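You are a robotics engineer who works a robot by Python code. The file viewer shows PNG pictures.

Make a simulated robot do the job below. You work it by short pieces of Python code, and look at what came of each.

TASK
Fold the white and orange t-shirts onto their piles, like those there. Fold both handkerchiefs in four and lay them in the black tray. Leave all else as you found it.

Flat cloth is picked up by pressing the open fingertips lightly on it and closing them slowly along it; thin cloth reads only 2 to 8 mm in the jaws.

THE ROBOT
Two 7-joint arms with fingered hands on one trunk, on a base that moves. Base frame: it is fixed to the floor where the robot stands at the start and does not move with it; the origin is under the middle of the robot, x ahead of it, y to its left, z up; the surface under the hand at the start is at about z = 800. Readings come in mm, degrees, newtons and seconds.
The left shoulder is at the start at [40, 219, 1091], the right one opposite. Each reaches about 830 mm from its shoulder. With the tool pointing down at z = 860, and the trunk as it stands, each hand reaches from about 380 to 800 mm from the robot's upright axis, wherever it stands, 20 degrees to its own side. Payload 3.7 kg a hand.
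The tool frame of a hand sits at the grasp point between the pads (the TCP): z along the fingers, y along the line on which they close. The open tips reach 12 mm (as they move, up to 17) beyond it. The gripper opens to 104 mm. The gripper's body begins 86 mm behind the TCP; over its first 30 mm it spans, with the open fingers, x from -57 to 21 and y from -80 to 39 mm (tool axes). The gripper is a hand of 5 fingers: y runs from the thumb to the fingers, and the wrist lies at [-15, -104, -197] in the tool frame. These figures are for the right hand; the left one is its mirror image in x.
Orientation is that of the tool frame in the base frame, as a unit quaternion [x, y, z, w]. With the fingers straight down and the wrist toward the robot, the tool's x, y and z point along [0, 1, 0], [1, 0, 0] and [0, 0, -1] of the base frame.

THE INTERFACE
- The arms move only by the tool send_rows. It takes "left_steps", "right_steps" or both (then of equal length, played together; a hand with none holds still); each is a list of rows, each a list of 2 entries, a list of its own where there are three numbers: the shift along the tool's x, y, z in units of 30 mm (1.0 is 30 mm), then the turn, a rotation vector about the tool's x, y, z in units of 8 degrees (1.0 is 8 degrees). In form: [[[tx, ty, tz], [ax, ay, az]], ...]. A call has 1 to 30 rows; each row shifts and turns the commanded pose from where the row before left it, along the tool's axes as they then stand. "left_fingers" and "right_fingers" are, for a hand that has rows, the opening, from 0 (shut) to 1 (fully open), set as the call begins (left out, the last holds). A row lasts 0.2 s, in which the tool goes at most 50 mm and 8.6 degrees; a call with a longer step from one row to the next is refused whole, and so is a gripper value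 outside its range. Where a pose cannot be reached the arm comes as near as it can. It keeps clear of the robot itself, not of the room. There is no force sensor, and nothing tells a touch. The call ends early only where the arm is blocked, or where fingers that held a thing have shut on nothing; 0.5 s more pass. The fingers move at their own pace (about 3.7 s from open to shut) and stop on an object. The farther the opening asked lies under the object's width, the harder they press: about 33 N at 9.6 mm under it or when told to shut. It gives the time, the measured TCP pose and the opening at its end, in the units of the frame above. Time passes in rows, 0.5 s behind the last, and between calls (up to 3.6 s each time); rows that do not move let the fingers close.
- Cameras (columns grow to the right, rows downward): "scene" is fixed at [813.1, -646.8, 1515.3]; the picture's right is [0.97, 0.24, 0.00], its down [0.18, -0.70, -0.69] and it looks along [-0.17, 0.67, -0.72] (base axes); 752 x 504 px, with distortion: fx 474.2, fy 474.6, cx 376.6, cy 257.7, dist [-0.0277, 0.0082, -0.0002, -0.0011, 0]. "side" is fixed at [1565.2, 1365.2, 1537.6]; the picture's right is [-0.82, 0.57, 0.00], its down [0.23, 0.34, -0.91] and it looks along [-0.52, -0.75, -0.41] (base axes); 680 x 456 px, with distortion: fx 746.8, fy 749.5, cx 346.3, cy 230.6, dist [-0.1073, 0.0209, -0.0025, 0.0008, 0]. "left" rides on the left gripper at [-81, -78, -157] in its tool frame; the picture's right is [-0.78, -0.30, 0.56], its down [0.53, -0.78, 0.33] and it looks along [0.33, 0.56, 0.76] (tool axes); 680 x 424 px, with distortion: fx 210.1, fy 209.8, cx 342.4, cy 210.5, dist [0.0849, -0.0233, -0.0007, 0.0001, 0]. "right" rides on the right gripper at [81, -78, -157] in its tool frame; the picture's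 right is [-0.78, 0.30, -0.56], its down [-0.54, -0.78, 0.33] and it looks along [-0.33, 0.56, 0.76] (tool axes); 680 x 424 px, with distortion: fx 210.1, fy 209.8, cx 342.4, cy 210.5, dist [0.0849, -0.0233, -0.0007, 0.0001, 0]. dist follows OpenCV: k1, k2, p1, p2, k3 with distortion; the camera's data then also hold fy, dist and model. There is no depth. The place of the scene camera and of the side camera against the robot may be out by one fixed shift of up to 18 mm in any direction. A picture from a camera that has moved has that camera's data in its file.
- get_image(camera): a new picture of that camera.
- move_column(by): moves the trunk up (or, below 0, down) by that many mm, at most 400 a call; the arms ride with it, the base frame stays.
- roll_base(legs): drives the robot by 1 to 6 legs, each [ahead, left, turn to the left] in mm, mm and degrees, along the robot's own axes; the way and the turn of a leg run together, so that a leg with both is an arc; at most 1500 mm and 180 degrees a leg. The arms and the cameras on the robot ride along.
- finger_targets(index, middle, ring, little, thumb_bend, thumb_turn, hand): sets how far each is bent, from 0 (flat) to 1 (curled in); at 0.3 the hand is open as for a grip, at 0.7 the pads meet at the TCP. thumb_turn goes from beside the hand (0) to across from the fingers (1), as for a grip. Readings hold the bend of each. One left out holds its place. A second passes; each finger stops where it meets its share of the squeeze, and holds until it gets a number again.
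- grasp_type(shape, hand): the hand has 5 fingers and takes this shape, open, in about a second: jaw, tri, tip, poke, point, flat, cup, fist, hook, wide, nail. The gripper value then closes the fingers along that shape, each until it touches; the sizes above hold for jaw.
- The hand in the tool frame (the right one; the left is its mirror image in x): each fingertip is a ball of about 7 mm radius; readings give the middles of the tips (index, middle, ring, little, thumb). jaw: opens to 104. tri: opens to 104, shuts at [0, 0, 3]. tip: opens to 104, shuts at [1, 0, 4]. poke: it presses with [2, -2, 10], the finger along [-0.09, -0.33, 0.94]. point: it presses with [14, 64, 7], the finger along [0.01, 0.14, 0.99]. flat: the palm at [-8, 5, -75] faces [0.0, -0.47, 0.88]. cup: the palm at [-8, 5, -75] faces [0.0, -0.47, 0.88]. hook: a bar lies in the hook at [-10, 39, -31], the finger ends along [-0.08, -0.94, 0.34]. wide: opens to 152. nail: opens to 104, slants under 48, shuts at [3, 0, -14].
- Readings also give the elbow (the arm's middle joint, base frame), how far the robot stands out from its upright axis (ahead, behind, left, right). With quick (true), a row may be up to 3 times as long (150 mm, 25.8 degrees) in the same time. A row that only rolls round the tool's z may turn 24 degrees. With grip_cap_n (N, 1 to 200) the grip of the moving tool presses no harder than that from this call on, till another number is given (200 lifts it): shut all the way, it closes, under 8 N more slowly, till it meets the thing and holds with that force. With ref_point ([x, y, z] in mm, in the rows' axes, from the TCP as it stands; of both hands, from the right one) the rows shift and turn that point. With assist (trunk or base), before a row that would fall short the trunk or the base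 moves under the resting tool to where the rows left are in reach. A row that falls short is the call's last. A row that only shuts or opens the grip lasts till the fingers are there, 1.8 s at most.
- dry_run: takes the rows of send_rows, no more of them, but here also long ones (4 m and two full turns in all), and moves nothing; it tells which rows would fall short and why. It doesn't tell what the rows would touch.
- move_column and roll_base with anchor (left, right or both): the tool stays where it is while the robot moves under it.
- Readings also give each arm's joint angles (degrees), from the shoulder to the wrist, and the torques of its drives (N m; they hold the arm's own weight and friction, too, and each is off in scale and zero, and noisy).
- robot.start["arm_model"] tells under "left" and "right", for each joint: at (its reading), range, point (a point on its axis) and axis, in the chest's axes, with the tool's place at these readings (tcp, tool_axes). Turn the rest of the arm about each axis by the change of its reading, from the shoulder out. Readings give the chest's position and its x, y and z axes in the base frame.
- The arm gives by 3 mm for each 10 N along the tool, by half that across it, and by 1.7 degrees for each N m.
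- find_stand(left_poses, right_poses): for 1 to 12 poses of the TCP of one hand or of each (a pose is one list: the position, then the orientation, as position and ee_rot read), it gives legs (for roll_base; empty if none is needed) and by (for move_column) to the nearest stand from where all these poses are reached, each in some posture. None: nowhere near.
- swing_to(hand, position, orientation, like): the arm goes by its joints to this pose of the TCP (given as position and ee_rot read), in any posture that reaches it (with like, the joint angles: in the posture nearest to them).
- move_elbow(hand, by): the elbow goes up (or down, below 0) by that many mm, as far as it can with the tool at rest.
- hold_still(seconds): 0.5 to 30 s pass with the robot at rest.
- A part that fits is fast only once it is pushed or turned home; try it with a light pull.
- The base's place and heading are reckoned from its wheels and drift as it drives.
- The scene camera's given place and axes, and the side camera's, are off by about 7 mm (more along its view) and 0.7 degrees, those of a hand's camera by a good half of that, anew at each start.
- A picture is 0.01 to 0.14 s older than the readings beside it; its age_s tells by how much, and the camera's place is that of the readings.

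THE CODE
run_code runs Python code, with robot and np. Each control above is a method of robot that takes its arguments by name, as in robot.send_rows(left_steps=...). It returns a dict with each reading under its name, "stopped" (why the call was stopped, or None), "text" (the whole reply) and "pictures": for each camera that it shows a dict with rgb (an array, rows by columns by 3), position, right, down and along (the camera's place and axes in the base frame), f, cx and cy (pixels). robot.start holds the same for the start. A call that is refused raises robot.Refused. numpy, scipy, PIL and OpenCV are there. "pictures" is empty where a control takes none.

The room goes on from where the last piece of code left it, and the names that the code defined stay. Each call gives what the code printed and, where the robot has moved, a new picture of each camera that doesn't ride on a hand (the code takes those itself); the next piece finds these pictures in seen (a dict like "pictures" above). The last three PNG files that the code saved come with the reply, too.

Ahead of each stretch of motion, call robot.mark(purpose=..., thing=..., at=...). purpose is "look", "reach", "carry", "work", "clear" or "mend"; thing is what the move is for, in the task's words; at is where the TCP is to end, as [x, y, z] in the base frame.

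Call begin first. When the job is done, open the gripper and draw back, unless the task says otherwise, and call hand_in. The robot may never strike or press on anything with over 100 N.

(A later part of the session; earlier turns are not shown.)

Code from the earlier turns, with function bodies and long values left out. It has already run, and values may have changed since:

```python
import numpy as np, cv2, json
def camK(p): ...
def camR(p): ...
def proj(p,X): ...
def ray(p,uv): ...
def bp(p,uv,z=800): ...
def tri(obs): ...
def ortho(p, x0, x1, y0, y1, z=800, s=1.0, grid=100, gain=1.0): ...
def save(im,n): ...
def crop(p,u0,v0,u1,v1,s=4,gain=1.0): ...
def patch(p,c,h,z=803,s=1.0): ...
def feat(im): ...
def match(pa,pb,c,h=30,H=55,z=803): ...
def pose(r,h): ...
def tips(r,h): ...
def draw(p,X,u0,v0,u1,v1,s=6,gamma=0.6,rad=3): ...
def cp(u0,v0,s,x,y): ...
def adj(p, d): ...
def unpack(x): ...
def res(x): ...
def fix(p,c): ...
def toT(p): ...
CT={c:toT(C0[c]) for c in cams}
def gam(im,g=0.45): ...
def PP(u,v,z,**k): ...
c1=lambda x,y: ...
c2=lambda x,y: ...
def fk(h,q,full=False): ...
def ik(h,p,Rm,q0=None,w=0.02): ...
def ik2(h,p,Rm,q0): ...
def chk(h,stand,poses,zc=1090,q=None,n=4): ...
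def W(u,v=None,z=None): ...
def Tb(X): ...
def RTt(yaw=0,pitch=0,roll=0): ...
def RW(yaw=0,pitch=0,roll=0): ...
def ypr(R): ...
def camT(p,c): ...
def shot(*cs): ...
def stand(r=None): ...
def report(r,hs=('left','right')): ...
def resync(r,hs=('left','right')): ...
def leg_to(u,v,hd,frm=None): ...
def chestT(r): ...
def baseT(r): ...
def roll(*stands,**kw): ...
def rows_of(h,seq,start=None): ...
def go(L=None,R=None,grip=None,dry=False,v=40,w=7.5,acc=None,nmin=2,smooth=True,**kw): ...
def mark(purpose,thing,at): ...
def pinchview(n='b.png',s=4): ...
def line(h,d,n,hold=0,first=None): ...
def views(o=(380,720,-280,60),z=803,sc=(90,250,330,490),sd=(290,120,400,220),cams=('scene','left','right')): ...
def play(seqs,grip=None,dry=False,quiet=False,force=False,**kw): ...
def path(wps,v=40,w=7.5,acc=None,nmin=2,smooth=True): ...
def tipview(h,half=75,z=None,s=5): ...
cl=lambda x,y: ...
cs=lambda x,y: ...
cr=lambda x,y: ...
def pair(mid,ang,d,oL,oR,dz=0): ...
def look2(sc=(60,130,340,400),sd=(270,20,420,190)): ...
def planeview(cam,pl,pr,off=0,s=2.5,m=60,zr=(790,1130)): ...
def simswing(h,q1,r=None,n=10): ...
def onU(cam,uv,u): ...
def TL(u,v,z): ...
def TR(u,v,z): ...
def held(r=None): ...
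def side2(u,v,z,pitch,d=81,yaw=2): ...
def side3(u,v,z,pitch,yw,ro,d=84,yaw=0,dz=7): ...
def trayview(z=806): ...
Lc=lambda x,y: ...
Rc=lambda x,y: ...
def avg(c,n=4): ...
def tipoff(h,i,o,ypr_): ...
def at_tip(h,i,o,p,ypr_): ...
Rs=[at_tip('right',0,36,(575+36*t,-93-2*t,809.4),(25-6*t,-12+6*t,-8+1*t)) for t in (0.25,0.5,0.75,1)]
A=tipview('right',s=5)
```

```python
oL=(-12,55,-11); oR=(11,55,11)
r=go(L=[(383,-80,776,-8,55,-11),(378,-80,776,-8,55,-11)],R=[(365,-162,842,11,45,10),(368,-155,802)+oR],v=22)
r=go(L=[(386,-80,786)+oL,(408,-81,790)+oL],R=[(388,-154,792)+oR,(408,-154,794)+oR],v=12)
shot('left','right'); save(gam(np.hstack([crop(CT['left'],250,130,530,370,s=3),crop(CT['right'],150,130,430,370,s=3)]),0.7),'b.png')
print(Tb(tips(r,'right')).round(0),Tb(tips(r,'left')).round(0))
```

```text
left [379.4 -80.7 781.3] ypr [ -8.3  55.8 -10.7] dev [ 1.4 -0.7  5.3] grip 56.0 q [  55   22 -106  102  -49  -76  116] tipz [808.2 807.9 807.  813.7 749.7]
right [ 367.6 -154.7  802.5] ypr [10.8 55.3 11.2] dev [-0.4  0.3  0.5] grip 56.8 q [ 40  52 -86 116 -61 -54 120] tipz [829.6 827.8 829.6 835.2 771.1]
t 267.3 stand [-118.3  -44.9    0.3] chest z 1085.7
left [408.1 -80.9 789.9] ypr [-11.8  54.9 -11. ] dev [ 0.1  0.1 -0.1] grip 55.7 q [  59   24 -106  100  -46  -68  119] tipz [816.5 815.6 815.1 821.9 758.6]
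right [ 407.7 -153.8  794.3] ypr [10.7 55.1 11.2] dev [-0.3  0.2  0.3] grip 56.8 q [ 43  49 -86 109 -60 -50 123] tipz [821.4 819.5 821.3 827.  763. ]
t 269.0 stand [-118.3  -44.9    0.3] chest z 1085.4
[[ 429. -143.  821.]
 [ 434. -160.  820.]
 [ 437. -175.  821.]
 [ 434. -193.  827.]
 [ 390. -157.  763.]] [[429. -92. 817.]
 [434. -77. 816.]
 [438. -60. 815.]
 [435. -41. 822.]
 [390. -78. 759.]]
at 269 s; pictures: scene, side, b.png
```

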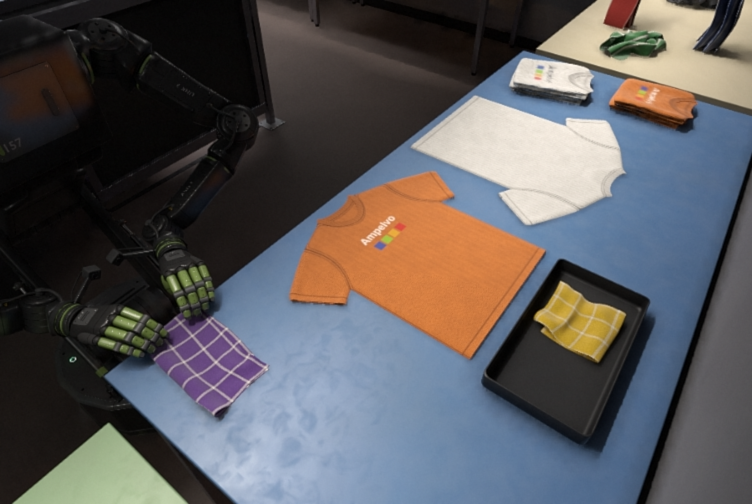

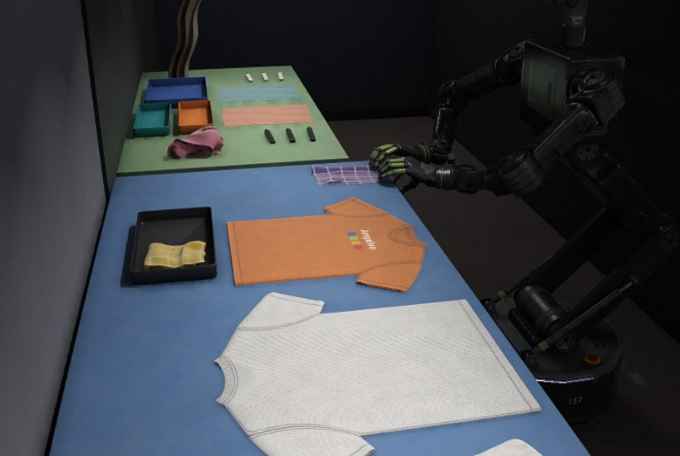

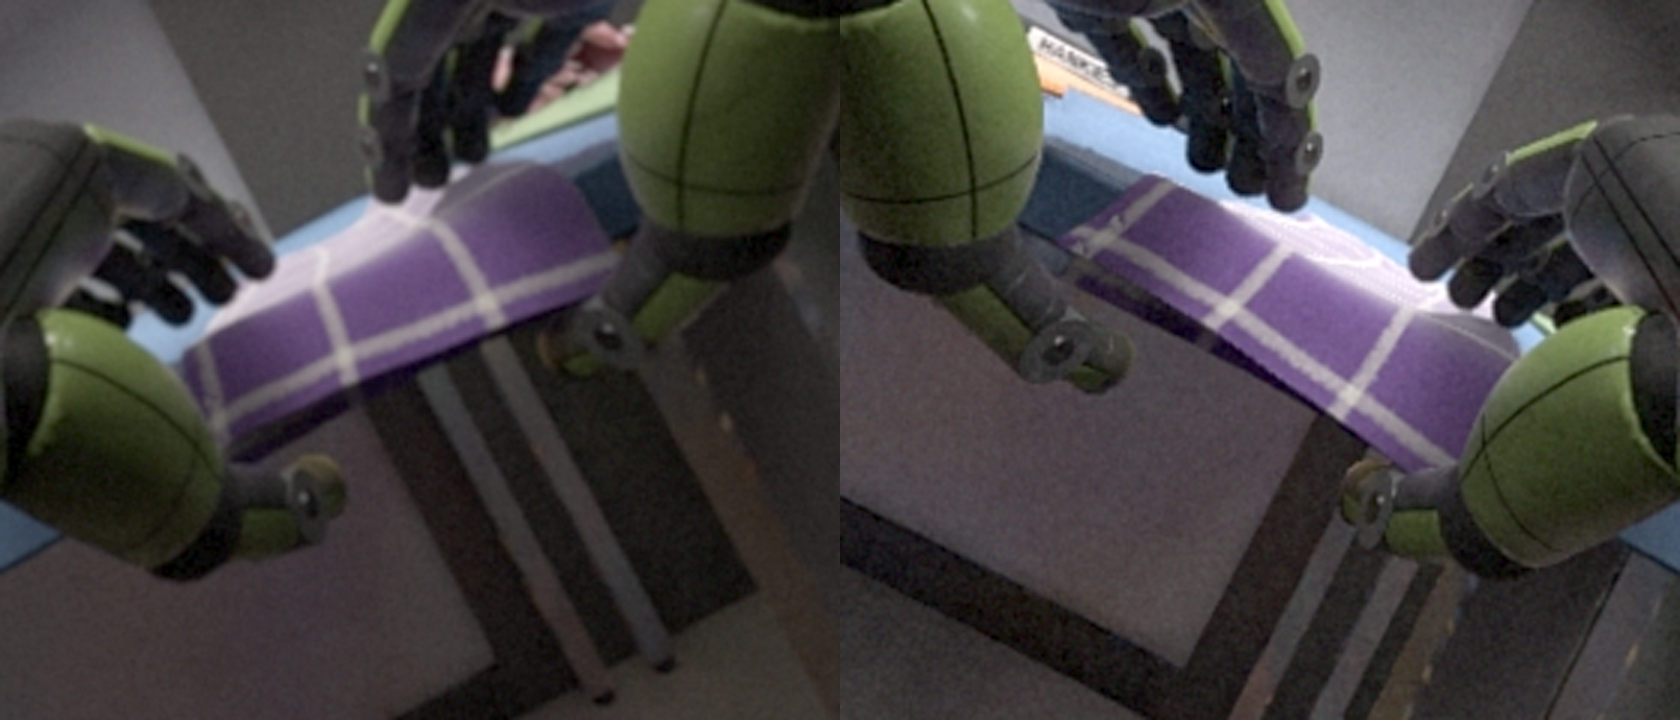

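```python
avg('scene',3); avg('side',3)
save(np.hstack([ortho(CT[c],340,640,-220,-30,z=803,s=2.9,grid=10) for c in ('scene',)]),'c.png')
save(gam(crop(CT['side'],360,150,440,205,s=14),0.5),'a.png')
for n,a,b in (('line1',(345,358),(1222,315)),('line2',(490,302),(1352,398))):
    print(n,tri([(CT['left'],cp(250,130,3,*a)),(CT['right'],cp(150,130,3,b[0]-840,b[1]))]))
    for u in (372,380,388): print(u,onU(CT['left'],cp(250,130,3,*a),u),onU(CT['right'],cp(150,130,3,b[0]-840,b[1]),u))
print('edge',onU(CT['left'],cp(250,130,3,570,160),401),onU(CT['left'],cp(250,130,3,20,500),401),onU(CT['right'],cp(150,130,3,1090-840,165),401),onU(CT['right'],cp(150,130,3,1050-840,235),401))
print(CT['left']['position'],CT['right']['position'])
```

```text
line1 (array([ 396.4 , -100.05,  782.91]), [0.31537296778194307, 0.31537296778193374])
372 [372.  -99.1 788.3] [ 372.  -105.5  789.6]
380 [380.  -99.4 786.4] [ 380.  -103.7  787.5]
388 [388.  -99.8 784.5] [ 388.  -101.9  785.4]
line2 (array([ 394.79, -142.56,  778.91]), [1.2920052655580998, 1.29200526555816])
372 [ 372.  -136.2  783.6] [ 372.  -142.1  786.7]
380 [ 380.  -138.5  781.5] [ 380.  -142.2  784.4]
388 [ 388.  -140.8  779.4] [ 388.  -142.3  782.2]
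edge [ 401.  -183.6  801.1] [401.   -2.9 790.7] [401.  -47.2 802.2] [401.  -46.7 779.7]
[221.15 -93.22 823.39] [ 221.83 -139.5   829.11]
at 270 s; pictures: c.png, a.png
```

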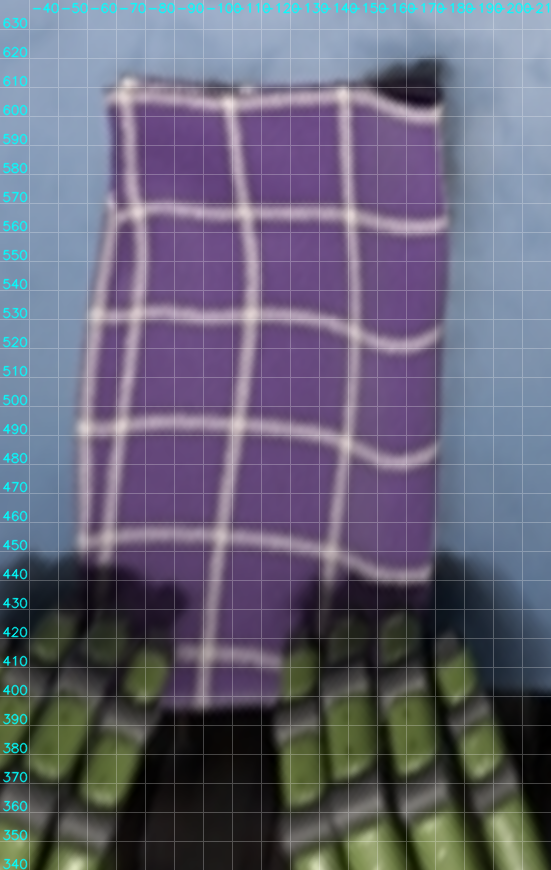

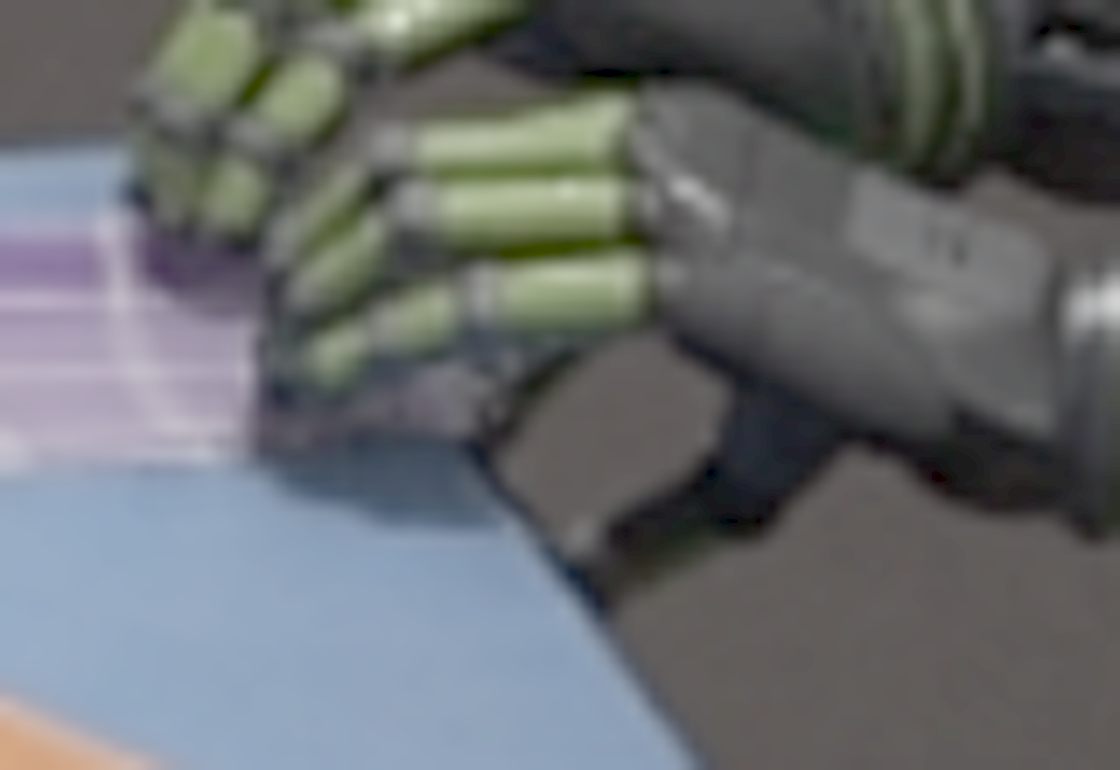

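```python
mark('reach','purple handkerchief',(392,-81,810))
sL=line('left',(-17,0,18),9,hold=2,first=(1,0,3)); sR=line('right',(-17,0,18),9,hold=2,first=(1,0,3))
r=play({'left':sL,'right':sR},grip=0)
held()
shot('scene','side','left','right')
save(gam(np.hstack([crop(CT['left'],250,130,530,370,s=3),crop(CT['right'],150,130,430,370,s=3)]),0.6),'b.png')
```

```text
left [392.1 -81.8 811.7] ypr [-11.9  55.2 -10.9] dev [ 0.1 -0.8  0.7] grip 0.0 q [  60   25 -105  106  -45  -71  115] tipz [811.9 810.  808.2 815.6 804.9]
right [ 391.8 -152.7  816.7] ypr [10.9 55.2 11. ] dev [-0.2  1.3  1.7] grip 0.0 q [ 43  51 -85 115 -57 -52 118] tipz [818.6 815.6 812.8 819.3 810.7]
t 272.3 stand [-118.3  -44.9    0.3] chest z 1085.4
left [[-8.0, 2.0, 4.2], [10.4, 2.8, 5.1], [-0.1, -6.3, 3.0]]
right [[7.1, 3.8, 3.6], [-10.0, 3.2, 4.7], [-0.4, -5.3, 2.9]]
at 273 s; pictures: scene, side, b.png
```

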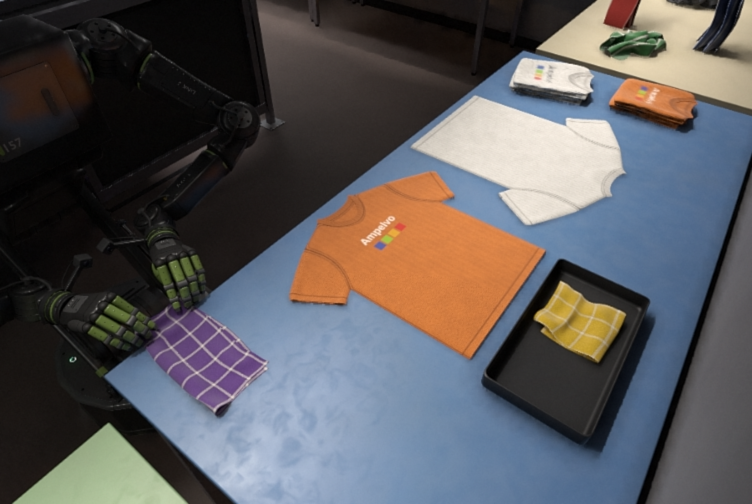

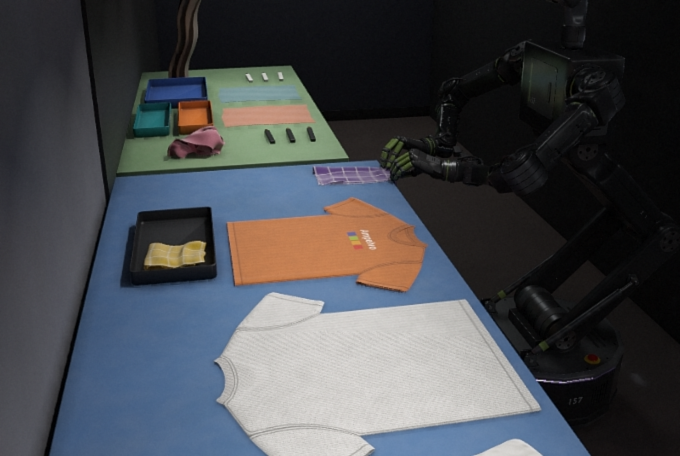

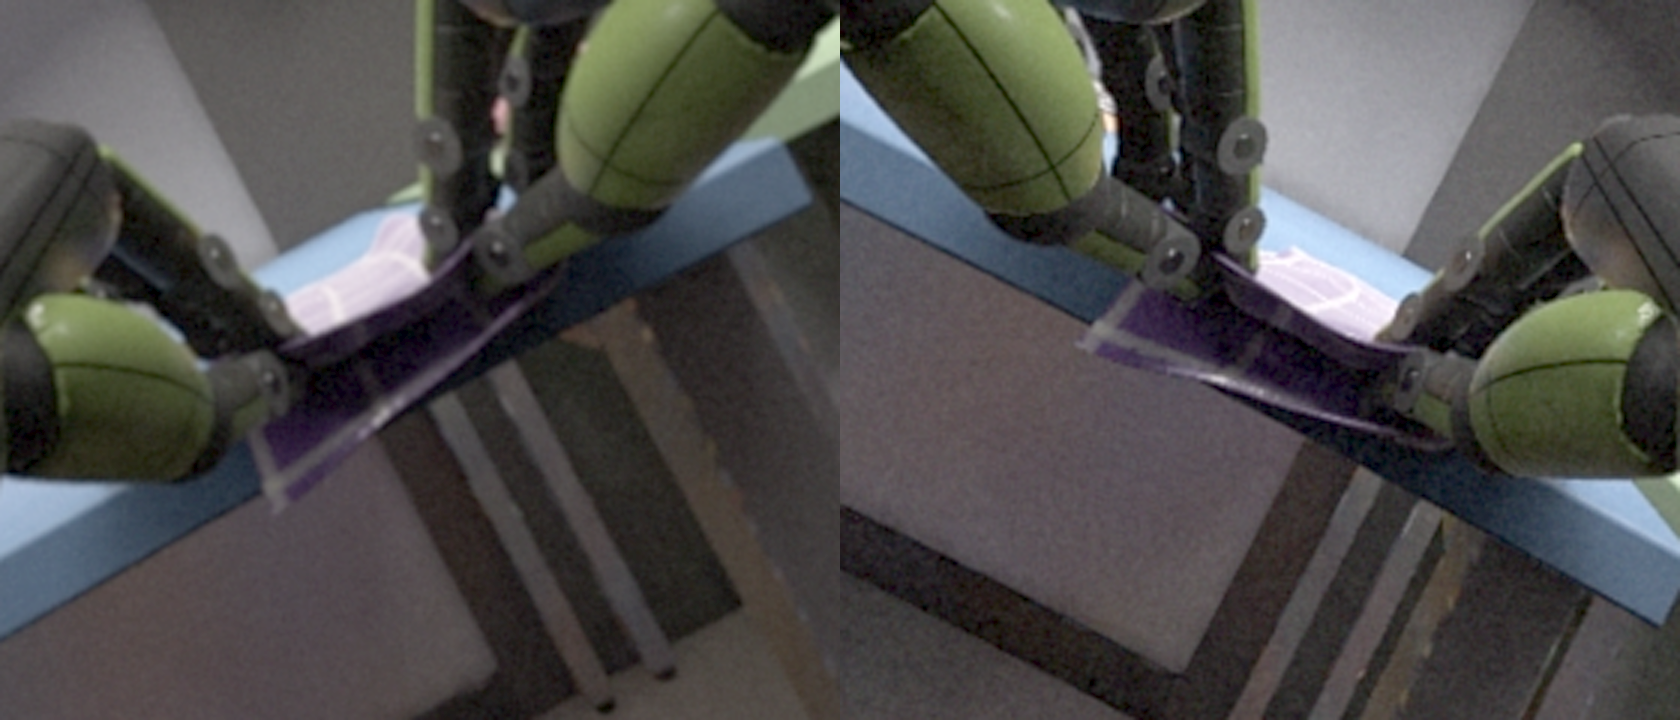

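```python
mark('mend','purple handkerchief',(415,-81,801))
r=play({'left':line('left',(2,0,0),8,hold=3),'right':line('right',(2,0,0),8,hold=3)},grip=80)
r=go(L=[(394,-81,790),(402,-81,783),(426,-81,785),(430,-81,799)],R=[(394,-154,794),(402,-154,787),(426,-154,789),(430,-154,803)],v=14)
shot('left','right'); save(gam(np.hstack([crop(CT['left'],250,130,530,390,s=3),crop(CT['right'],150,130,430,390,s=3)]),0.6),'b.png')
print(Tb(tips(r,'right')).round(0),Tb(tips(r,'left')).round(0))
```

```text
left [394.2 -81.2 810.7] ypr [-11.8  54.9 -11. ] dev [ 0.2 -0.2 -0.3] grip 77.7 q [  60   25 -105  105  -45  -70  115] tipz [847.5 845.3 846.8 850.2 769.3]
right [ 394.  -153.6  814.2] ypr [10.7 55.1 11.2] dev [-0.   0.4 -0.8] grip 80.9 q [ 43  51 -85 114 -57 -51 119] tipz [850.6 850.6 849.3 854.8 772.9]
t 275.6 stand [-118.3  -44.9    0.3] chest z 1085.4
left [430.4 -80.2 798.6] ypr [-11.8  54.9 -11. ] dev [ 0.4  0.8 -0.4] grip 77.7 q [  61   23 -105   97  -45  -66  120] tipz [835.4 833.2 834.7 838.1 757.2]
right [ 430.2 -152.9  802.1] ypr [10.7 55.1 11.2] dev [ 0.2  1.1 -0.9] grip 80.9 q [ 45  47 -85 106 -58 -47 123] tipz [838.5 838.5 837.2 842.7 760.8]
t 278.2 stand [-118.3  -44.9    0.3] chest z 1085.7
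[[ 458. -142.  838.]
 [ 463. -157.  838.]
 [ 466. -174.  837.]
 [ 459. -193.  843.]
 [ 405. -157.  761.]] [[457. -93. 835.]
 [464. -76. 833.]
 [467. -59. 835.]
 [461. -42. 838.]
 [405. -76. 757.]]
at 278 s; pictures: scene, side, b.png
```

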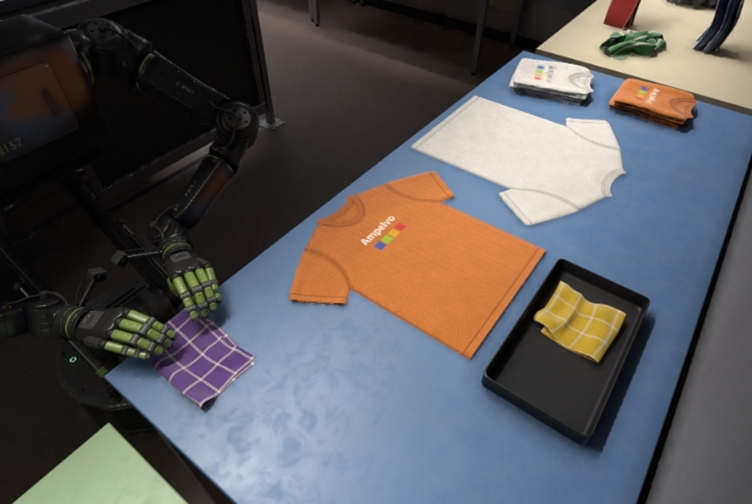

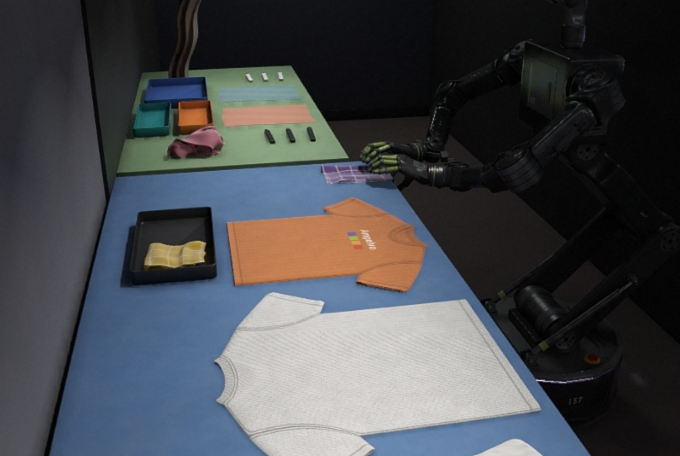

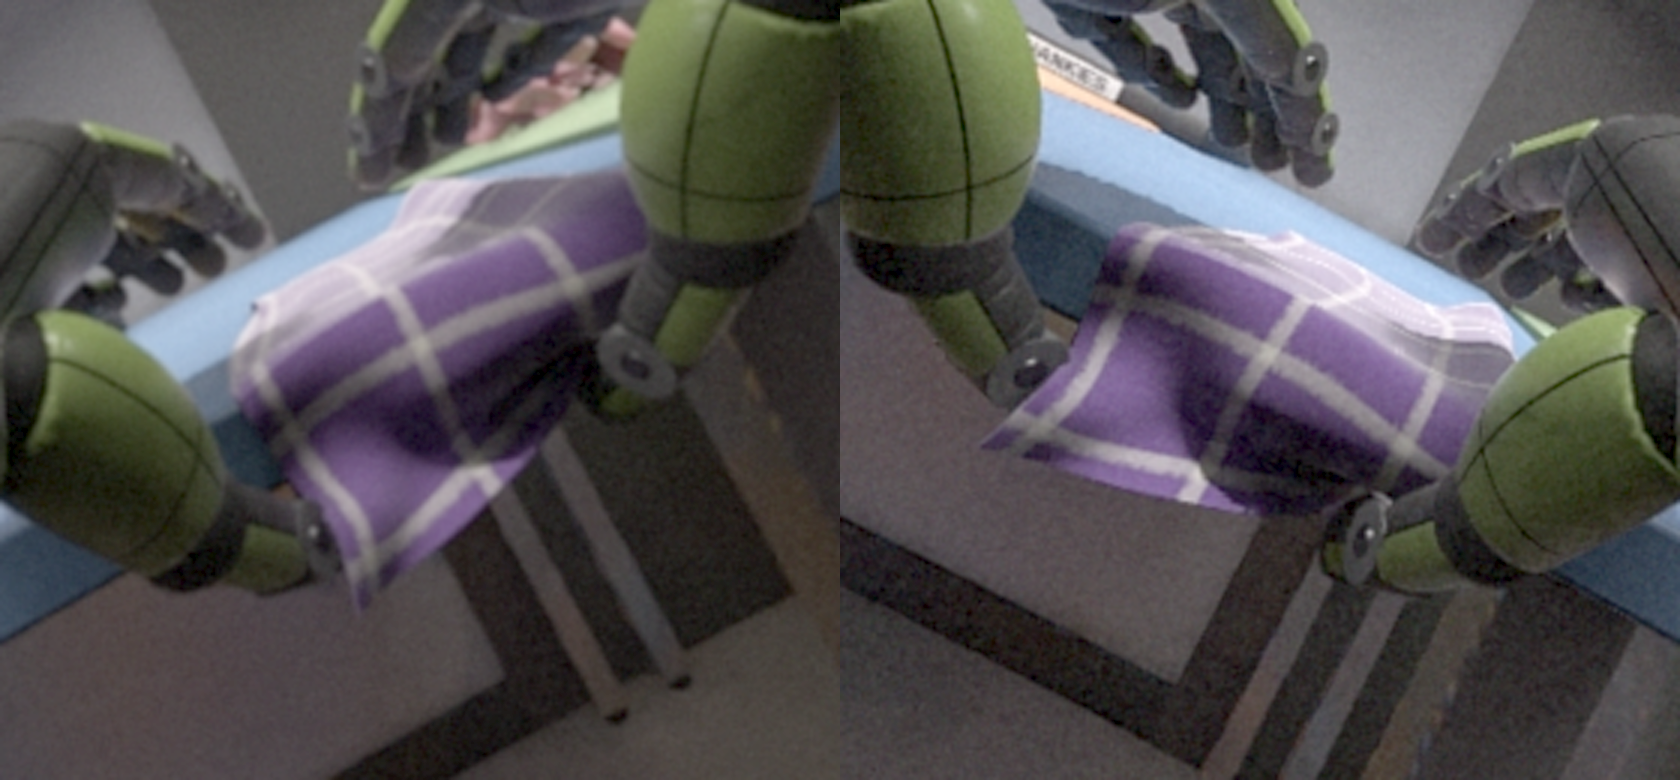

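```python
mark('mend','purple handkerchief',(415,-81,770))
r=go(L=[(420,-81,780),(412,-81,769.5)],R=[(420,-154,783),(412,-154,771.5)],v=10)
avg('scene',2); shot('left','right'); save(gam(np.hstack([crop(CT['left'],250,130,530,390,s=3),crop(CT['right'],150,130,430,390,s=3)]),0.6),'b.png')
save(np.hstack([ortho(CT[c],340,640,-220,-30,z=803,s=2.9,grid=10) for c in ('scene',)]),'c.png')
print(Tb(tips(r,'right')).round(0),Tb(tips(r,'left')).round(0))
```

```text
left [412.4 -80.2 770. ] ypr [-11.9  55.2 -10.9] dev [0.4 0.8 0.5] grip 78.6 q [  57   22 -106   95  -49  -67  122] tipz [807.1 807.8 806.3 809.6 728.5]
right [ 411.8 -153.1  772.9] ypr [10.9 55.4 11. ] dev [-0.2  0.9  1.4] grip 82.1 q [ 41  47 -85 104 -65 -49 127] tipz [809.4 809.7 810.  813.7 731.5]
t 279.9 stand [-118.3  -44.9    0.3] chest z 1085.8
[[ 439. -142.  809.]
 [ 446. -157.  810.]
 [ 448. -174.  810.]
 [ 441. -193.  814.]
 [ 387. -157.  732.]] [[439. -93. 807.]
 [446. -77. 808.]
 [449. -59. 806.]
 [443. -42. 810.]
 [387. -76. 728.]]
at 280 s; pictures: scene, side, b.png, c.png
```

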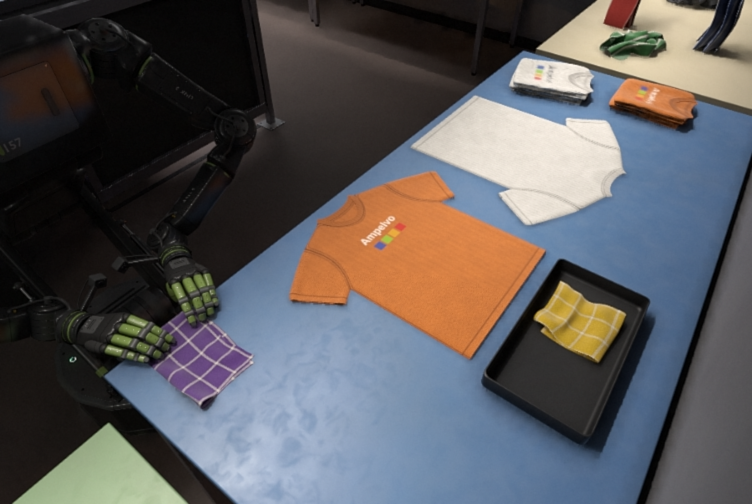

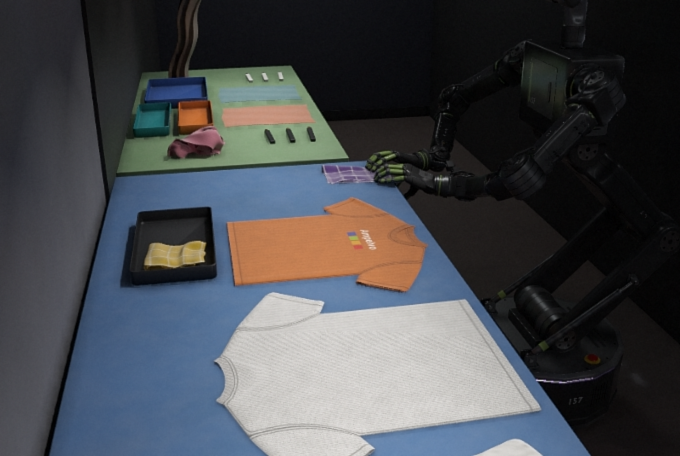

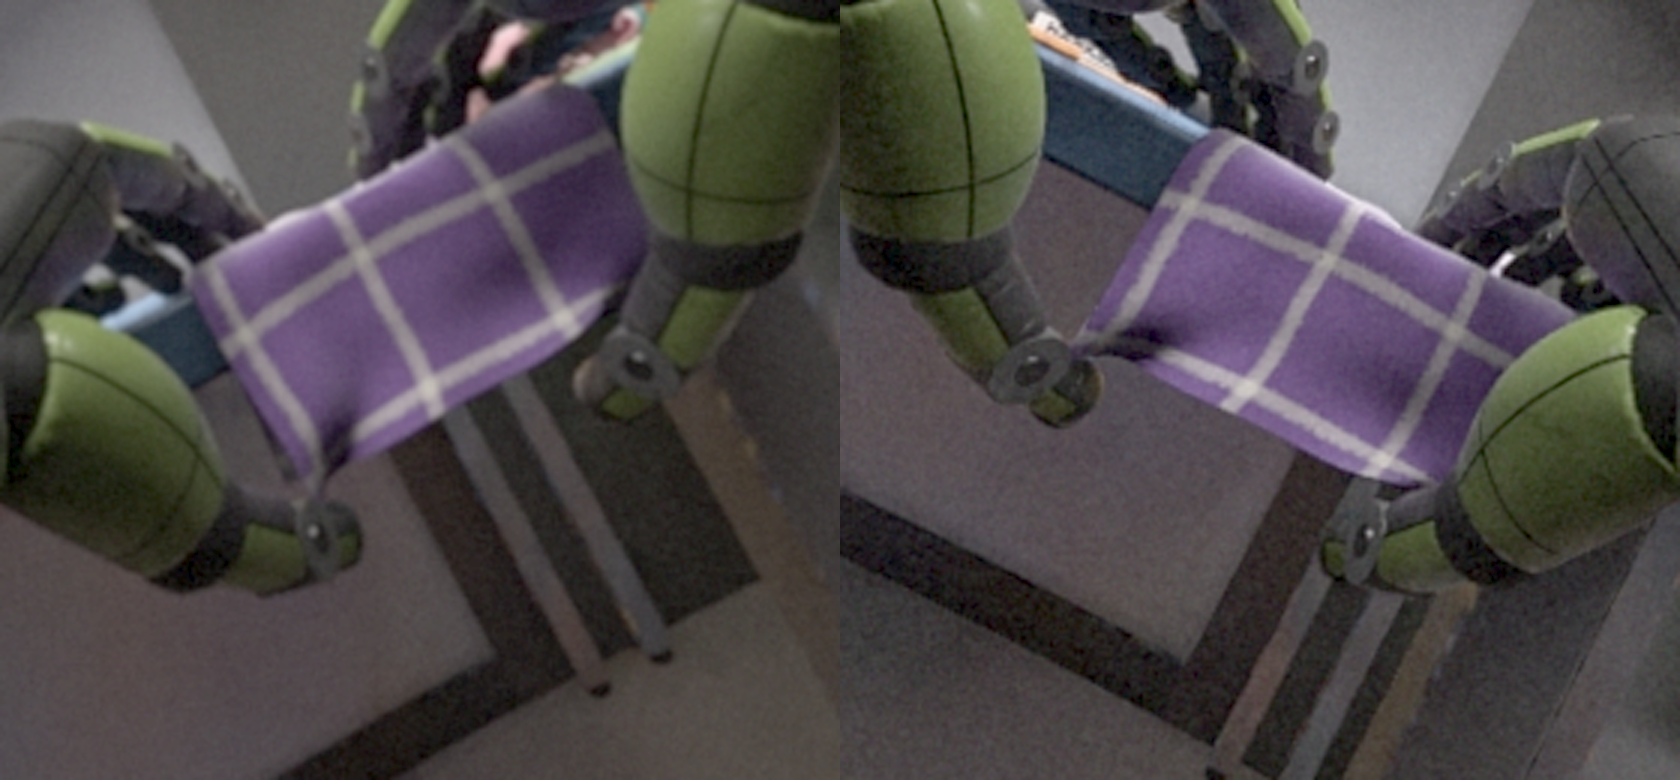

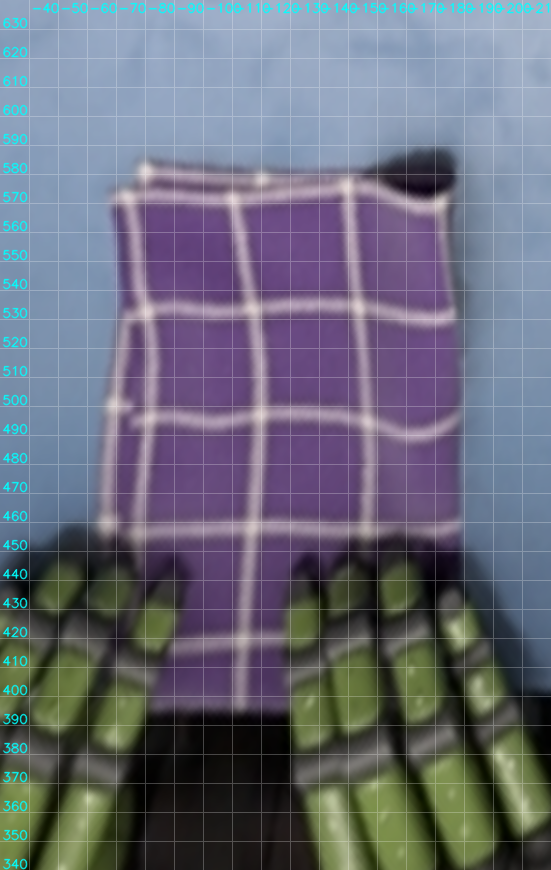

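```python
mark('mend','purple handkerchief',(446,-81,768))
r=go(L=[(412,-81,767),(416,-81,767),(446,-81,767)],R=[(412,-154,770.5),(416,-154,770.5),(446,-154,770.5)],v=8,smooth=False)
avg('scene',2); shot('left','right'); save(gam(np.hstack([crop(CT['left'],250,110,530,370,s=3),crop(CT['right'],150,110,430,370,s=3)]),0.6),'b.png')
save(np.hstack([ortho(CT[c],340,640,-220,-30,z=803,s=2.9,grid=10) for c in ('scene',)]),'c.png')
print(Tb(tips(r,'right')).round(0),Tb(tips(r,'left')).round(0))
```

```text
left [445.  -80.2 770.6] ypr [-12.   55.7 -10.9] dev [-1.   0.8  3.6] grip 77.4 q [  58   21 -105   88  -50  -63  126] tipz [808.  806.9 807.2 810.5 728.8]
right [ 444.8 -152.7  774. ] ypr [11.  55.9 10.8] dev [-1.2  1.3  3.5] grip 81.8 q [ 44  44 -85  97 -65 -46 130] tipz [810.8 810.  810.  815.5 732.4]
t 281.8 stand [-118.4  -45.     0.3] chest z 1086.4
[[ 472. -141.  811.]
 [ 478. -157.  810.]
 [ 480. -174.  810.]
 [ 475. -192.  815.]
 [ 421. -157.  732.]] [[472. -93. 808.]
 [479. -77. 807.]
 [481. -59. 807.]
 [476. -42. 810.]
 [420. -76. 729.]]
at 282 s; pictures: scene, side, b.png, c.png
```

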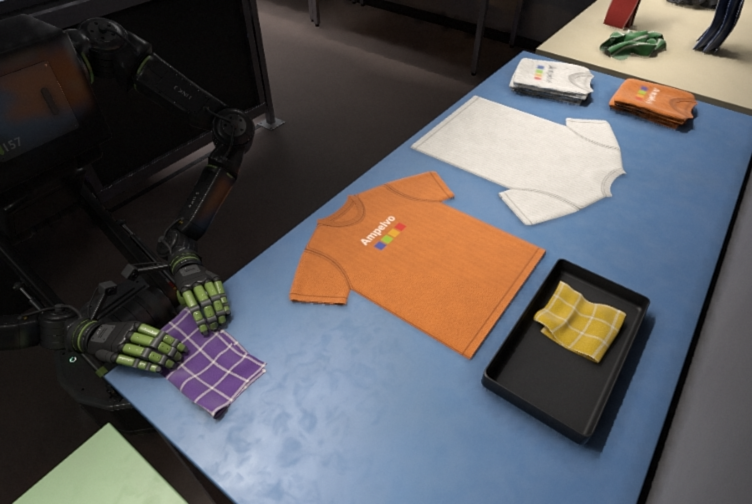

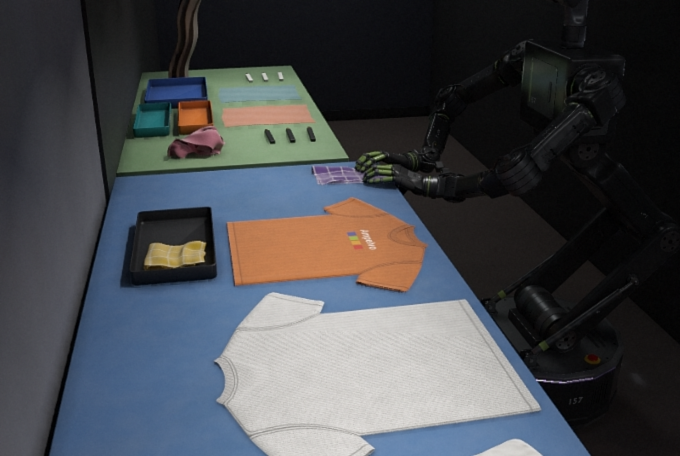

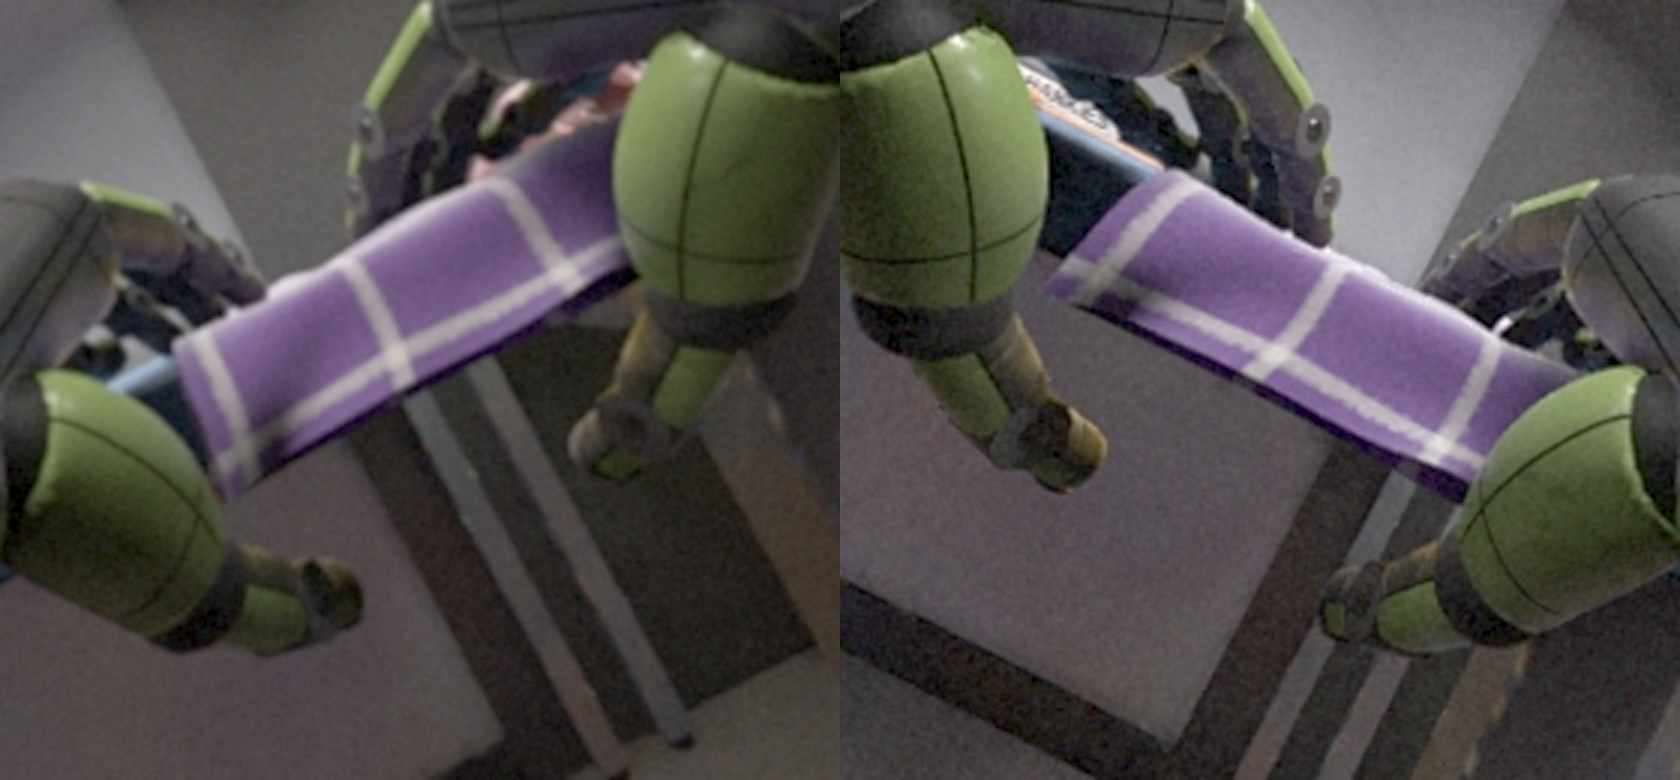

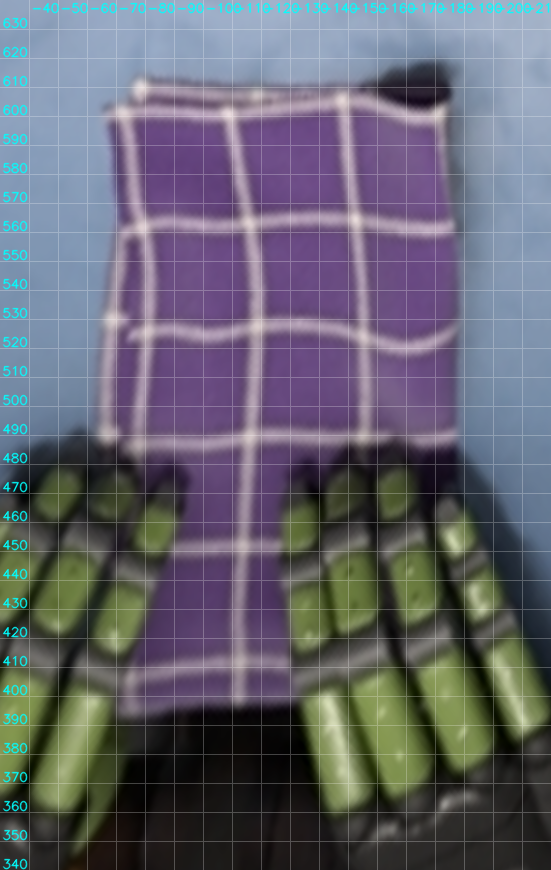

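```python
mark('mend','purple handkerchief',(391,-90,811))
r=go(L=[(443,-84,782),(430,-89,799),(418,-90,805)],R=[(443,-157,786),(430,-161,803.5),(418,-162,809.5)],v=12)
shot('left','right'); save(gam(np.hstack([crop(CT['left'],250,130,530,390,s=3),crop(CT['right'],150,130,430,390,s=3)]),0.6),'b.png')
print(Tb(tips(r,'right')).round(0),Tb(tips(r,'left')).round(0))
```

```text
left [418.3 -89.1 804.5] ypr [-11.8  54.9 -11. ] dev [ 0.3  0.9 -0.5] grip 77.7 q [  60   22 -104   99  -44  -67  118] tipz [841.5 838.7 840.6 844.  763.1]
right [ 417.5 -161.2  809.4] ypr [10.7 55.1 11.2] dev [-0.5  0.8 -0.1] grip 81.5 q [ 45  50 -85 109 -58 -48 123] tipz [845.8 844.4 845.3 850.4 768.1]
t 284.0 stand [-118.3  -44.9    0.3] chest z 1086.5
[[ 445. -150.  846.]
 [ 451. -165.  844.]
 [ 453. -181.  845.]
 [ 448. -201.  850.]
 [ 393. -165.  768.]] [[ 446. -102.  842.]
 [ 451.  -86.  839.]
 [ 455.  -68.  841.]
 [ 449.  -51.  844.]
 [ 393.  -85.  763.]]
at 284 s; pictures: scene, side, b.png
```

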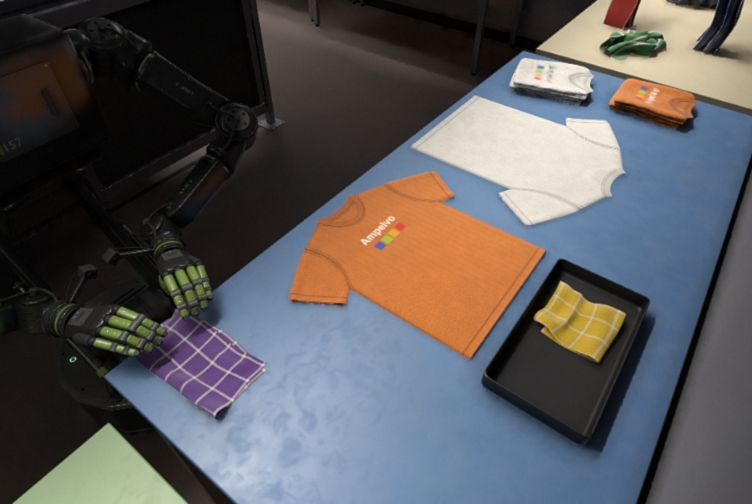

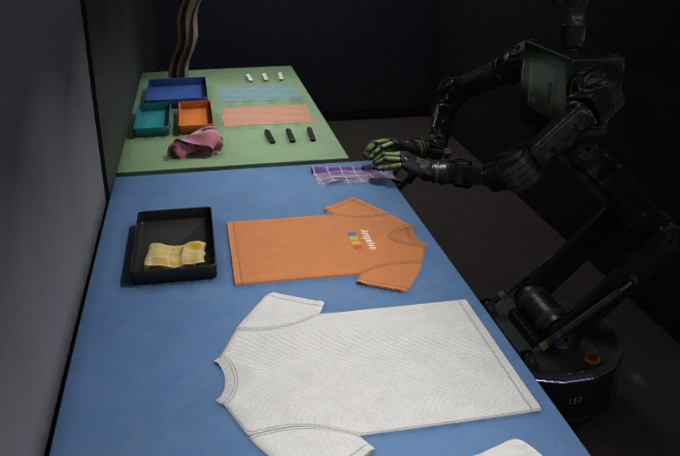

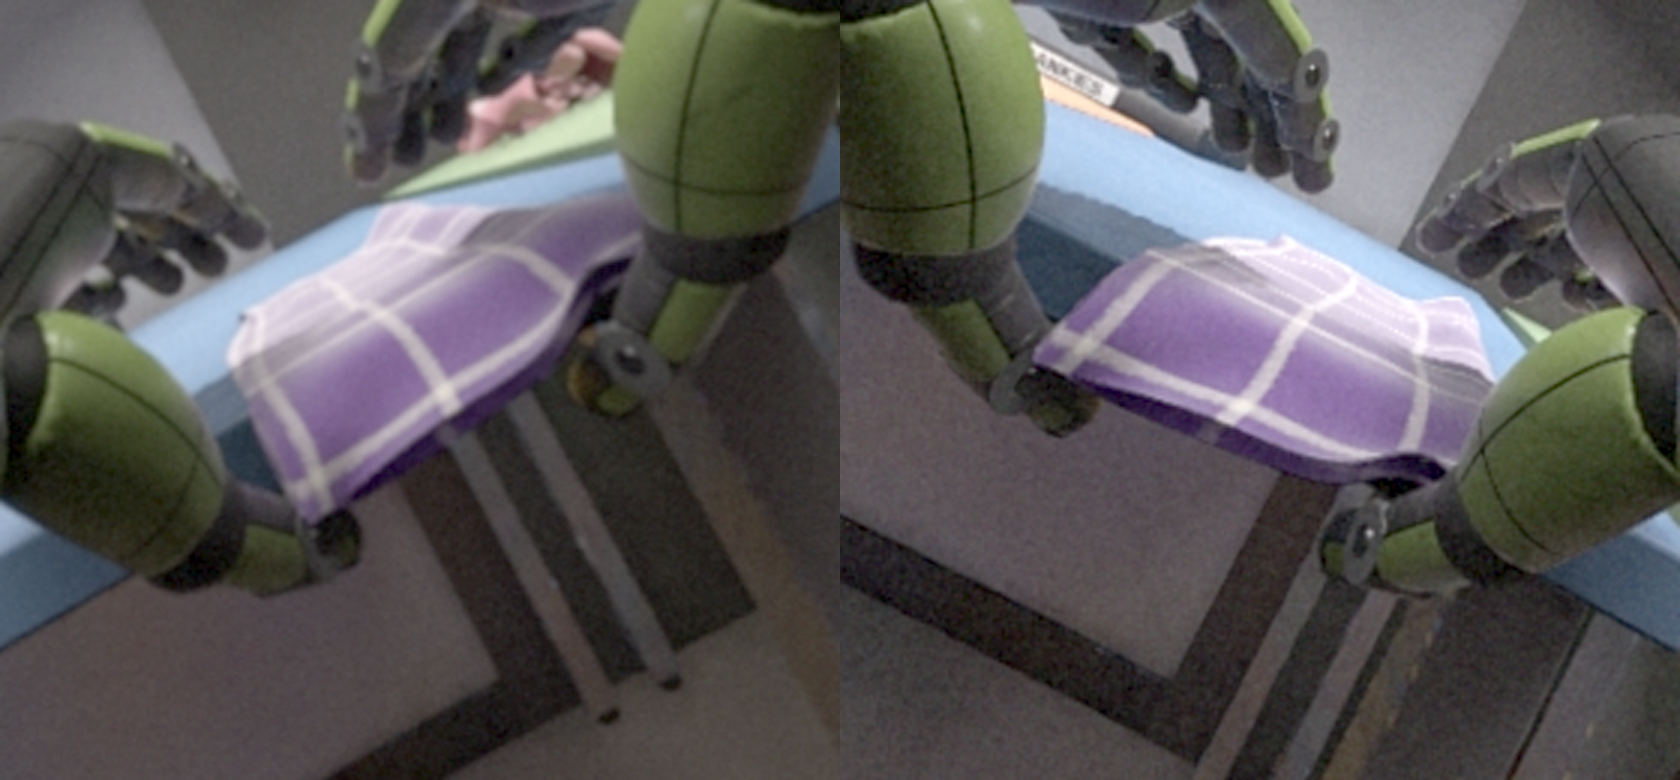

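```python
a=cp(250,130,3,305,527); b=cp(150,130,3,1033-840,362)
print(tri([(CT['left'],a),(CT['right'],b)]))
for u in (372,380,388): print(u,onU(CT['left'],a,u),onU(CT['right'],b,u))
print('at edge',onU(CT['left'],cp(250,130,3,238,385),398),onU(CT['right'],cp(150,130,3,1105-840,280),398))
print('thumb proj',proj(CT['left'],Tb(tips(r,'left'))[4:5])*3-[750,390],proj(CT['right'],Tb(tips(r,'left'))[4:5])*3-[450-840,390])
```

```text
(array([379.61, -80.24, 774.93]), [1.1769574915652028, 1.1769574915652146])
372 [372.  -81.4 777. ] [372.  -83.8 779.7]
380 [380.  -80.2 773.5] [380.  -80.2 776. ]
388 [388.  -79.1 770. ] [388.  -76.6 772.3]
at edge [398.  -79.6 806.5] [398.  -78.1 795. ]
thumb proj [[334.79 529.63]] [[1055.74  404.24]]
at 284 s; pictures: none, as the robot has not moved
```

```python
print('tube',onU(CT['right'],cp(150,130,3,1492-840,380),405))
oL=(-14,55,-11); oR=(13,55,11)
r=go(L=[(419,-91,798),(419,-101,798)+oL,(418,-103,804)+oL],R=[(419,-162,803),(419,-167,803)+oR,(418,-168,809)+oR],v=9)
sL=line('left',(-27,1,7),13,hold=3); sR=line('right',(-27,0,7),13,hold=3)
r=play({'left':sL,'right':sR},grip=0)
held()
shot('scene','side','left','right')
save(gam(np.hstack([crop(CT['left'],250,130,530,370,s=3),crop(CT['right'],150,130,430,370,s=3)]),0.6),'b.png')
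```

```text
tube [ 405.  -181.3  818.3]
left [ 418.4 -102.6  803.4] ypr [-14.   54.8 -10.8] dev [ 0.4  0.4 -0.6] grip 77.7 q [  60   21 -104   98  -44  -65  118] tipz [840.3 837.6 839.5 842.9 762. ]
right [ 418.7 -166.9  808.9] ypr [12.6 55.  11.3] dev [ 0.7  1.1 -0.1] grip 81.5 q [ 45  52 -85 108 -60 -45 126] tipz [845.2 843.8 844.8 849.8 767.7]
t 285.3 stand [-118.3  -44.9    0.3] chest z 1086.5
left [ 391.2 -101.7  811.1] ypr [-14.   54.9 -10.9] dev [0.2 0.3 0.1] grip 0.0 q [  60   22 -105  104  -44  -69  115] tipz [808.8 807.2 807.3 842.4 794.1]
right [ 391.5 -167.9  816.7] ypr [12.6 55.1 11.2] dev [0.5 0.1 0.7] grip 0.0 q [ 43  54 -85 115 -60 -48 123] tipz [818.5 814.1 814.4 820.8 808. ]
t 289.0 stand [-118.3  -44.9    0.3] chest z 1085.4
left [[-6.0, -1.9, 2.4], [11.2, -0.0, 4.7], [0.1, -17.9, 4.1]]
right [[6.7, 3.5, 3.2], [-10.3, 0.8, 3.8], [1.4, -9.4, 2.1]]
at 289 s; pictures: scene, side, b.png
```

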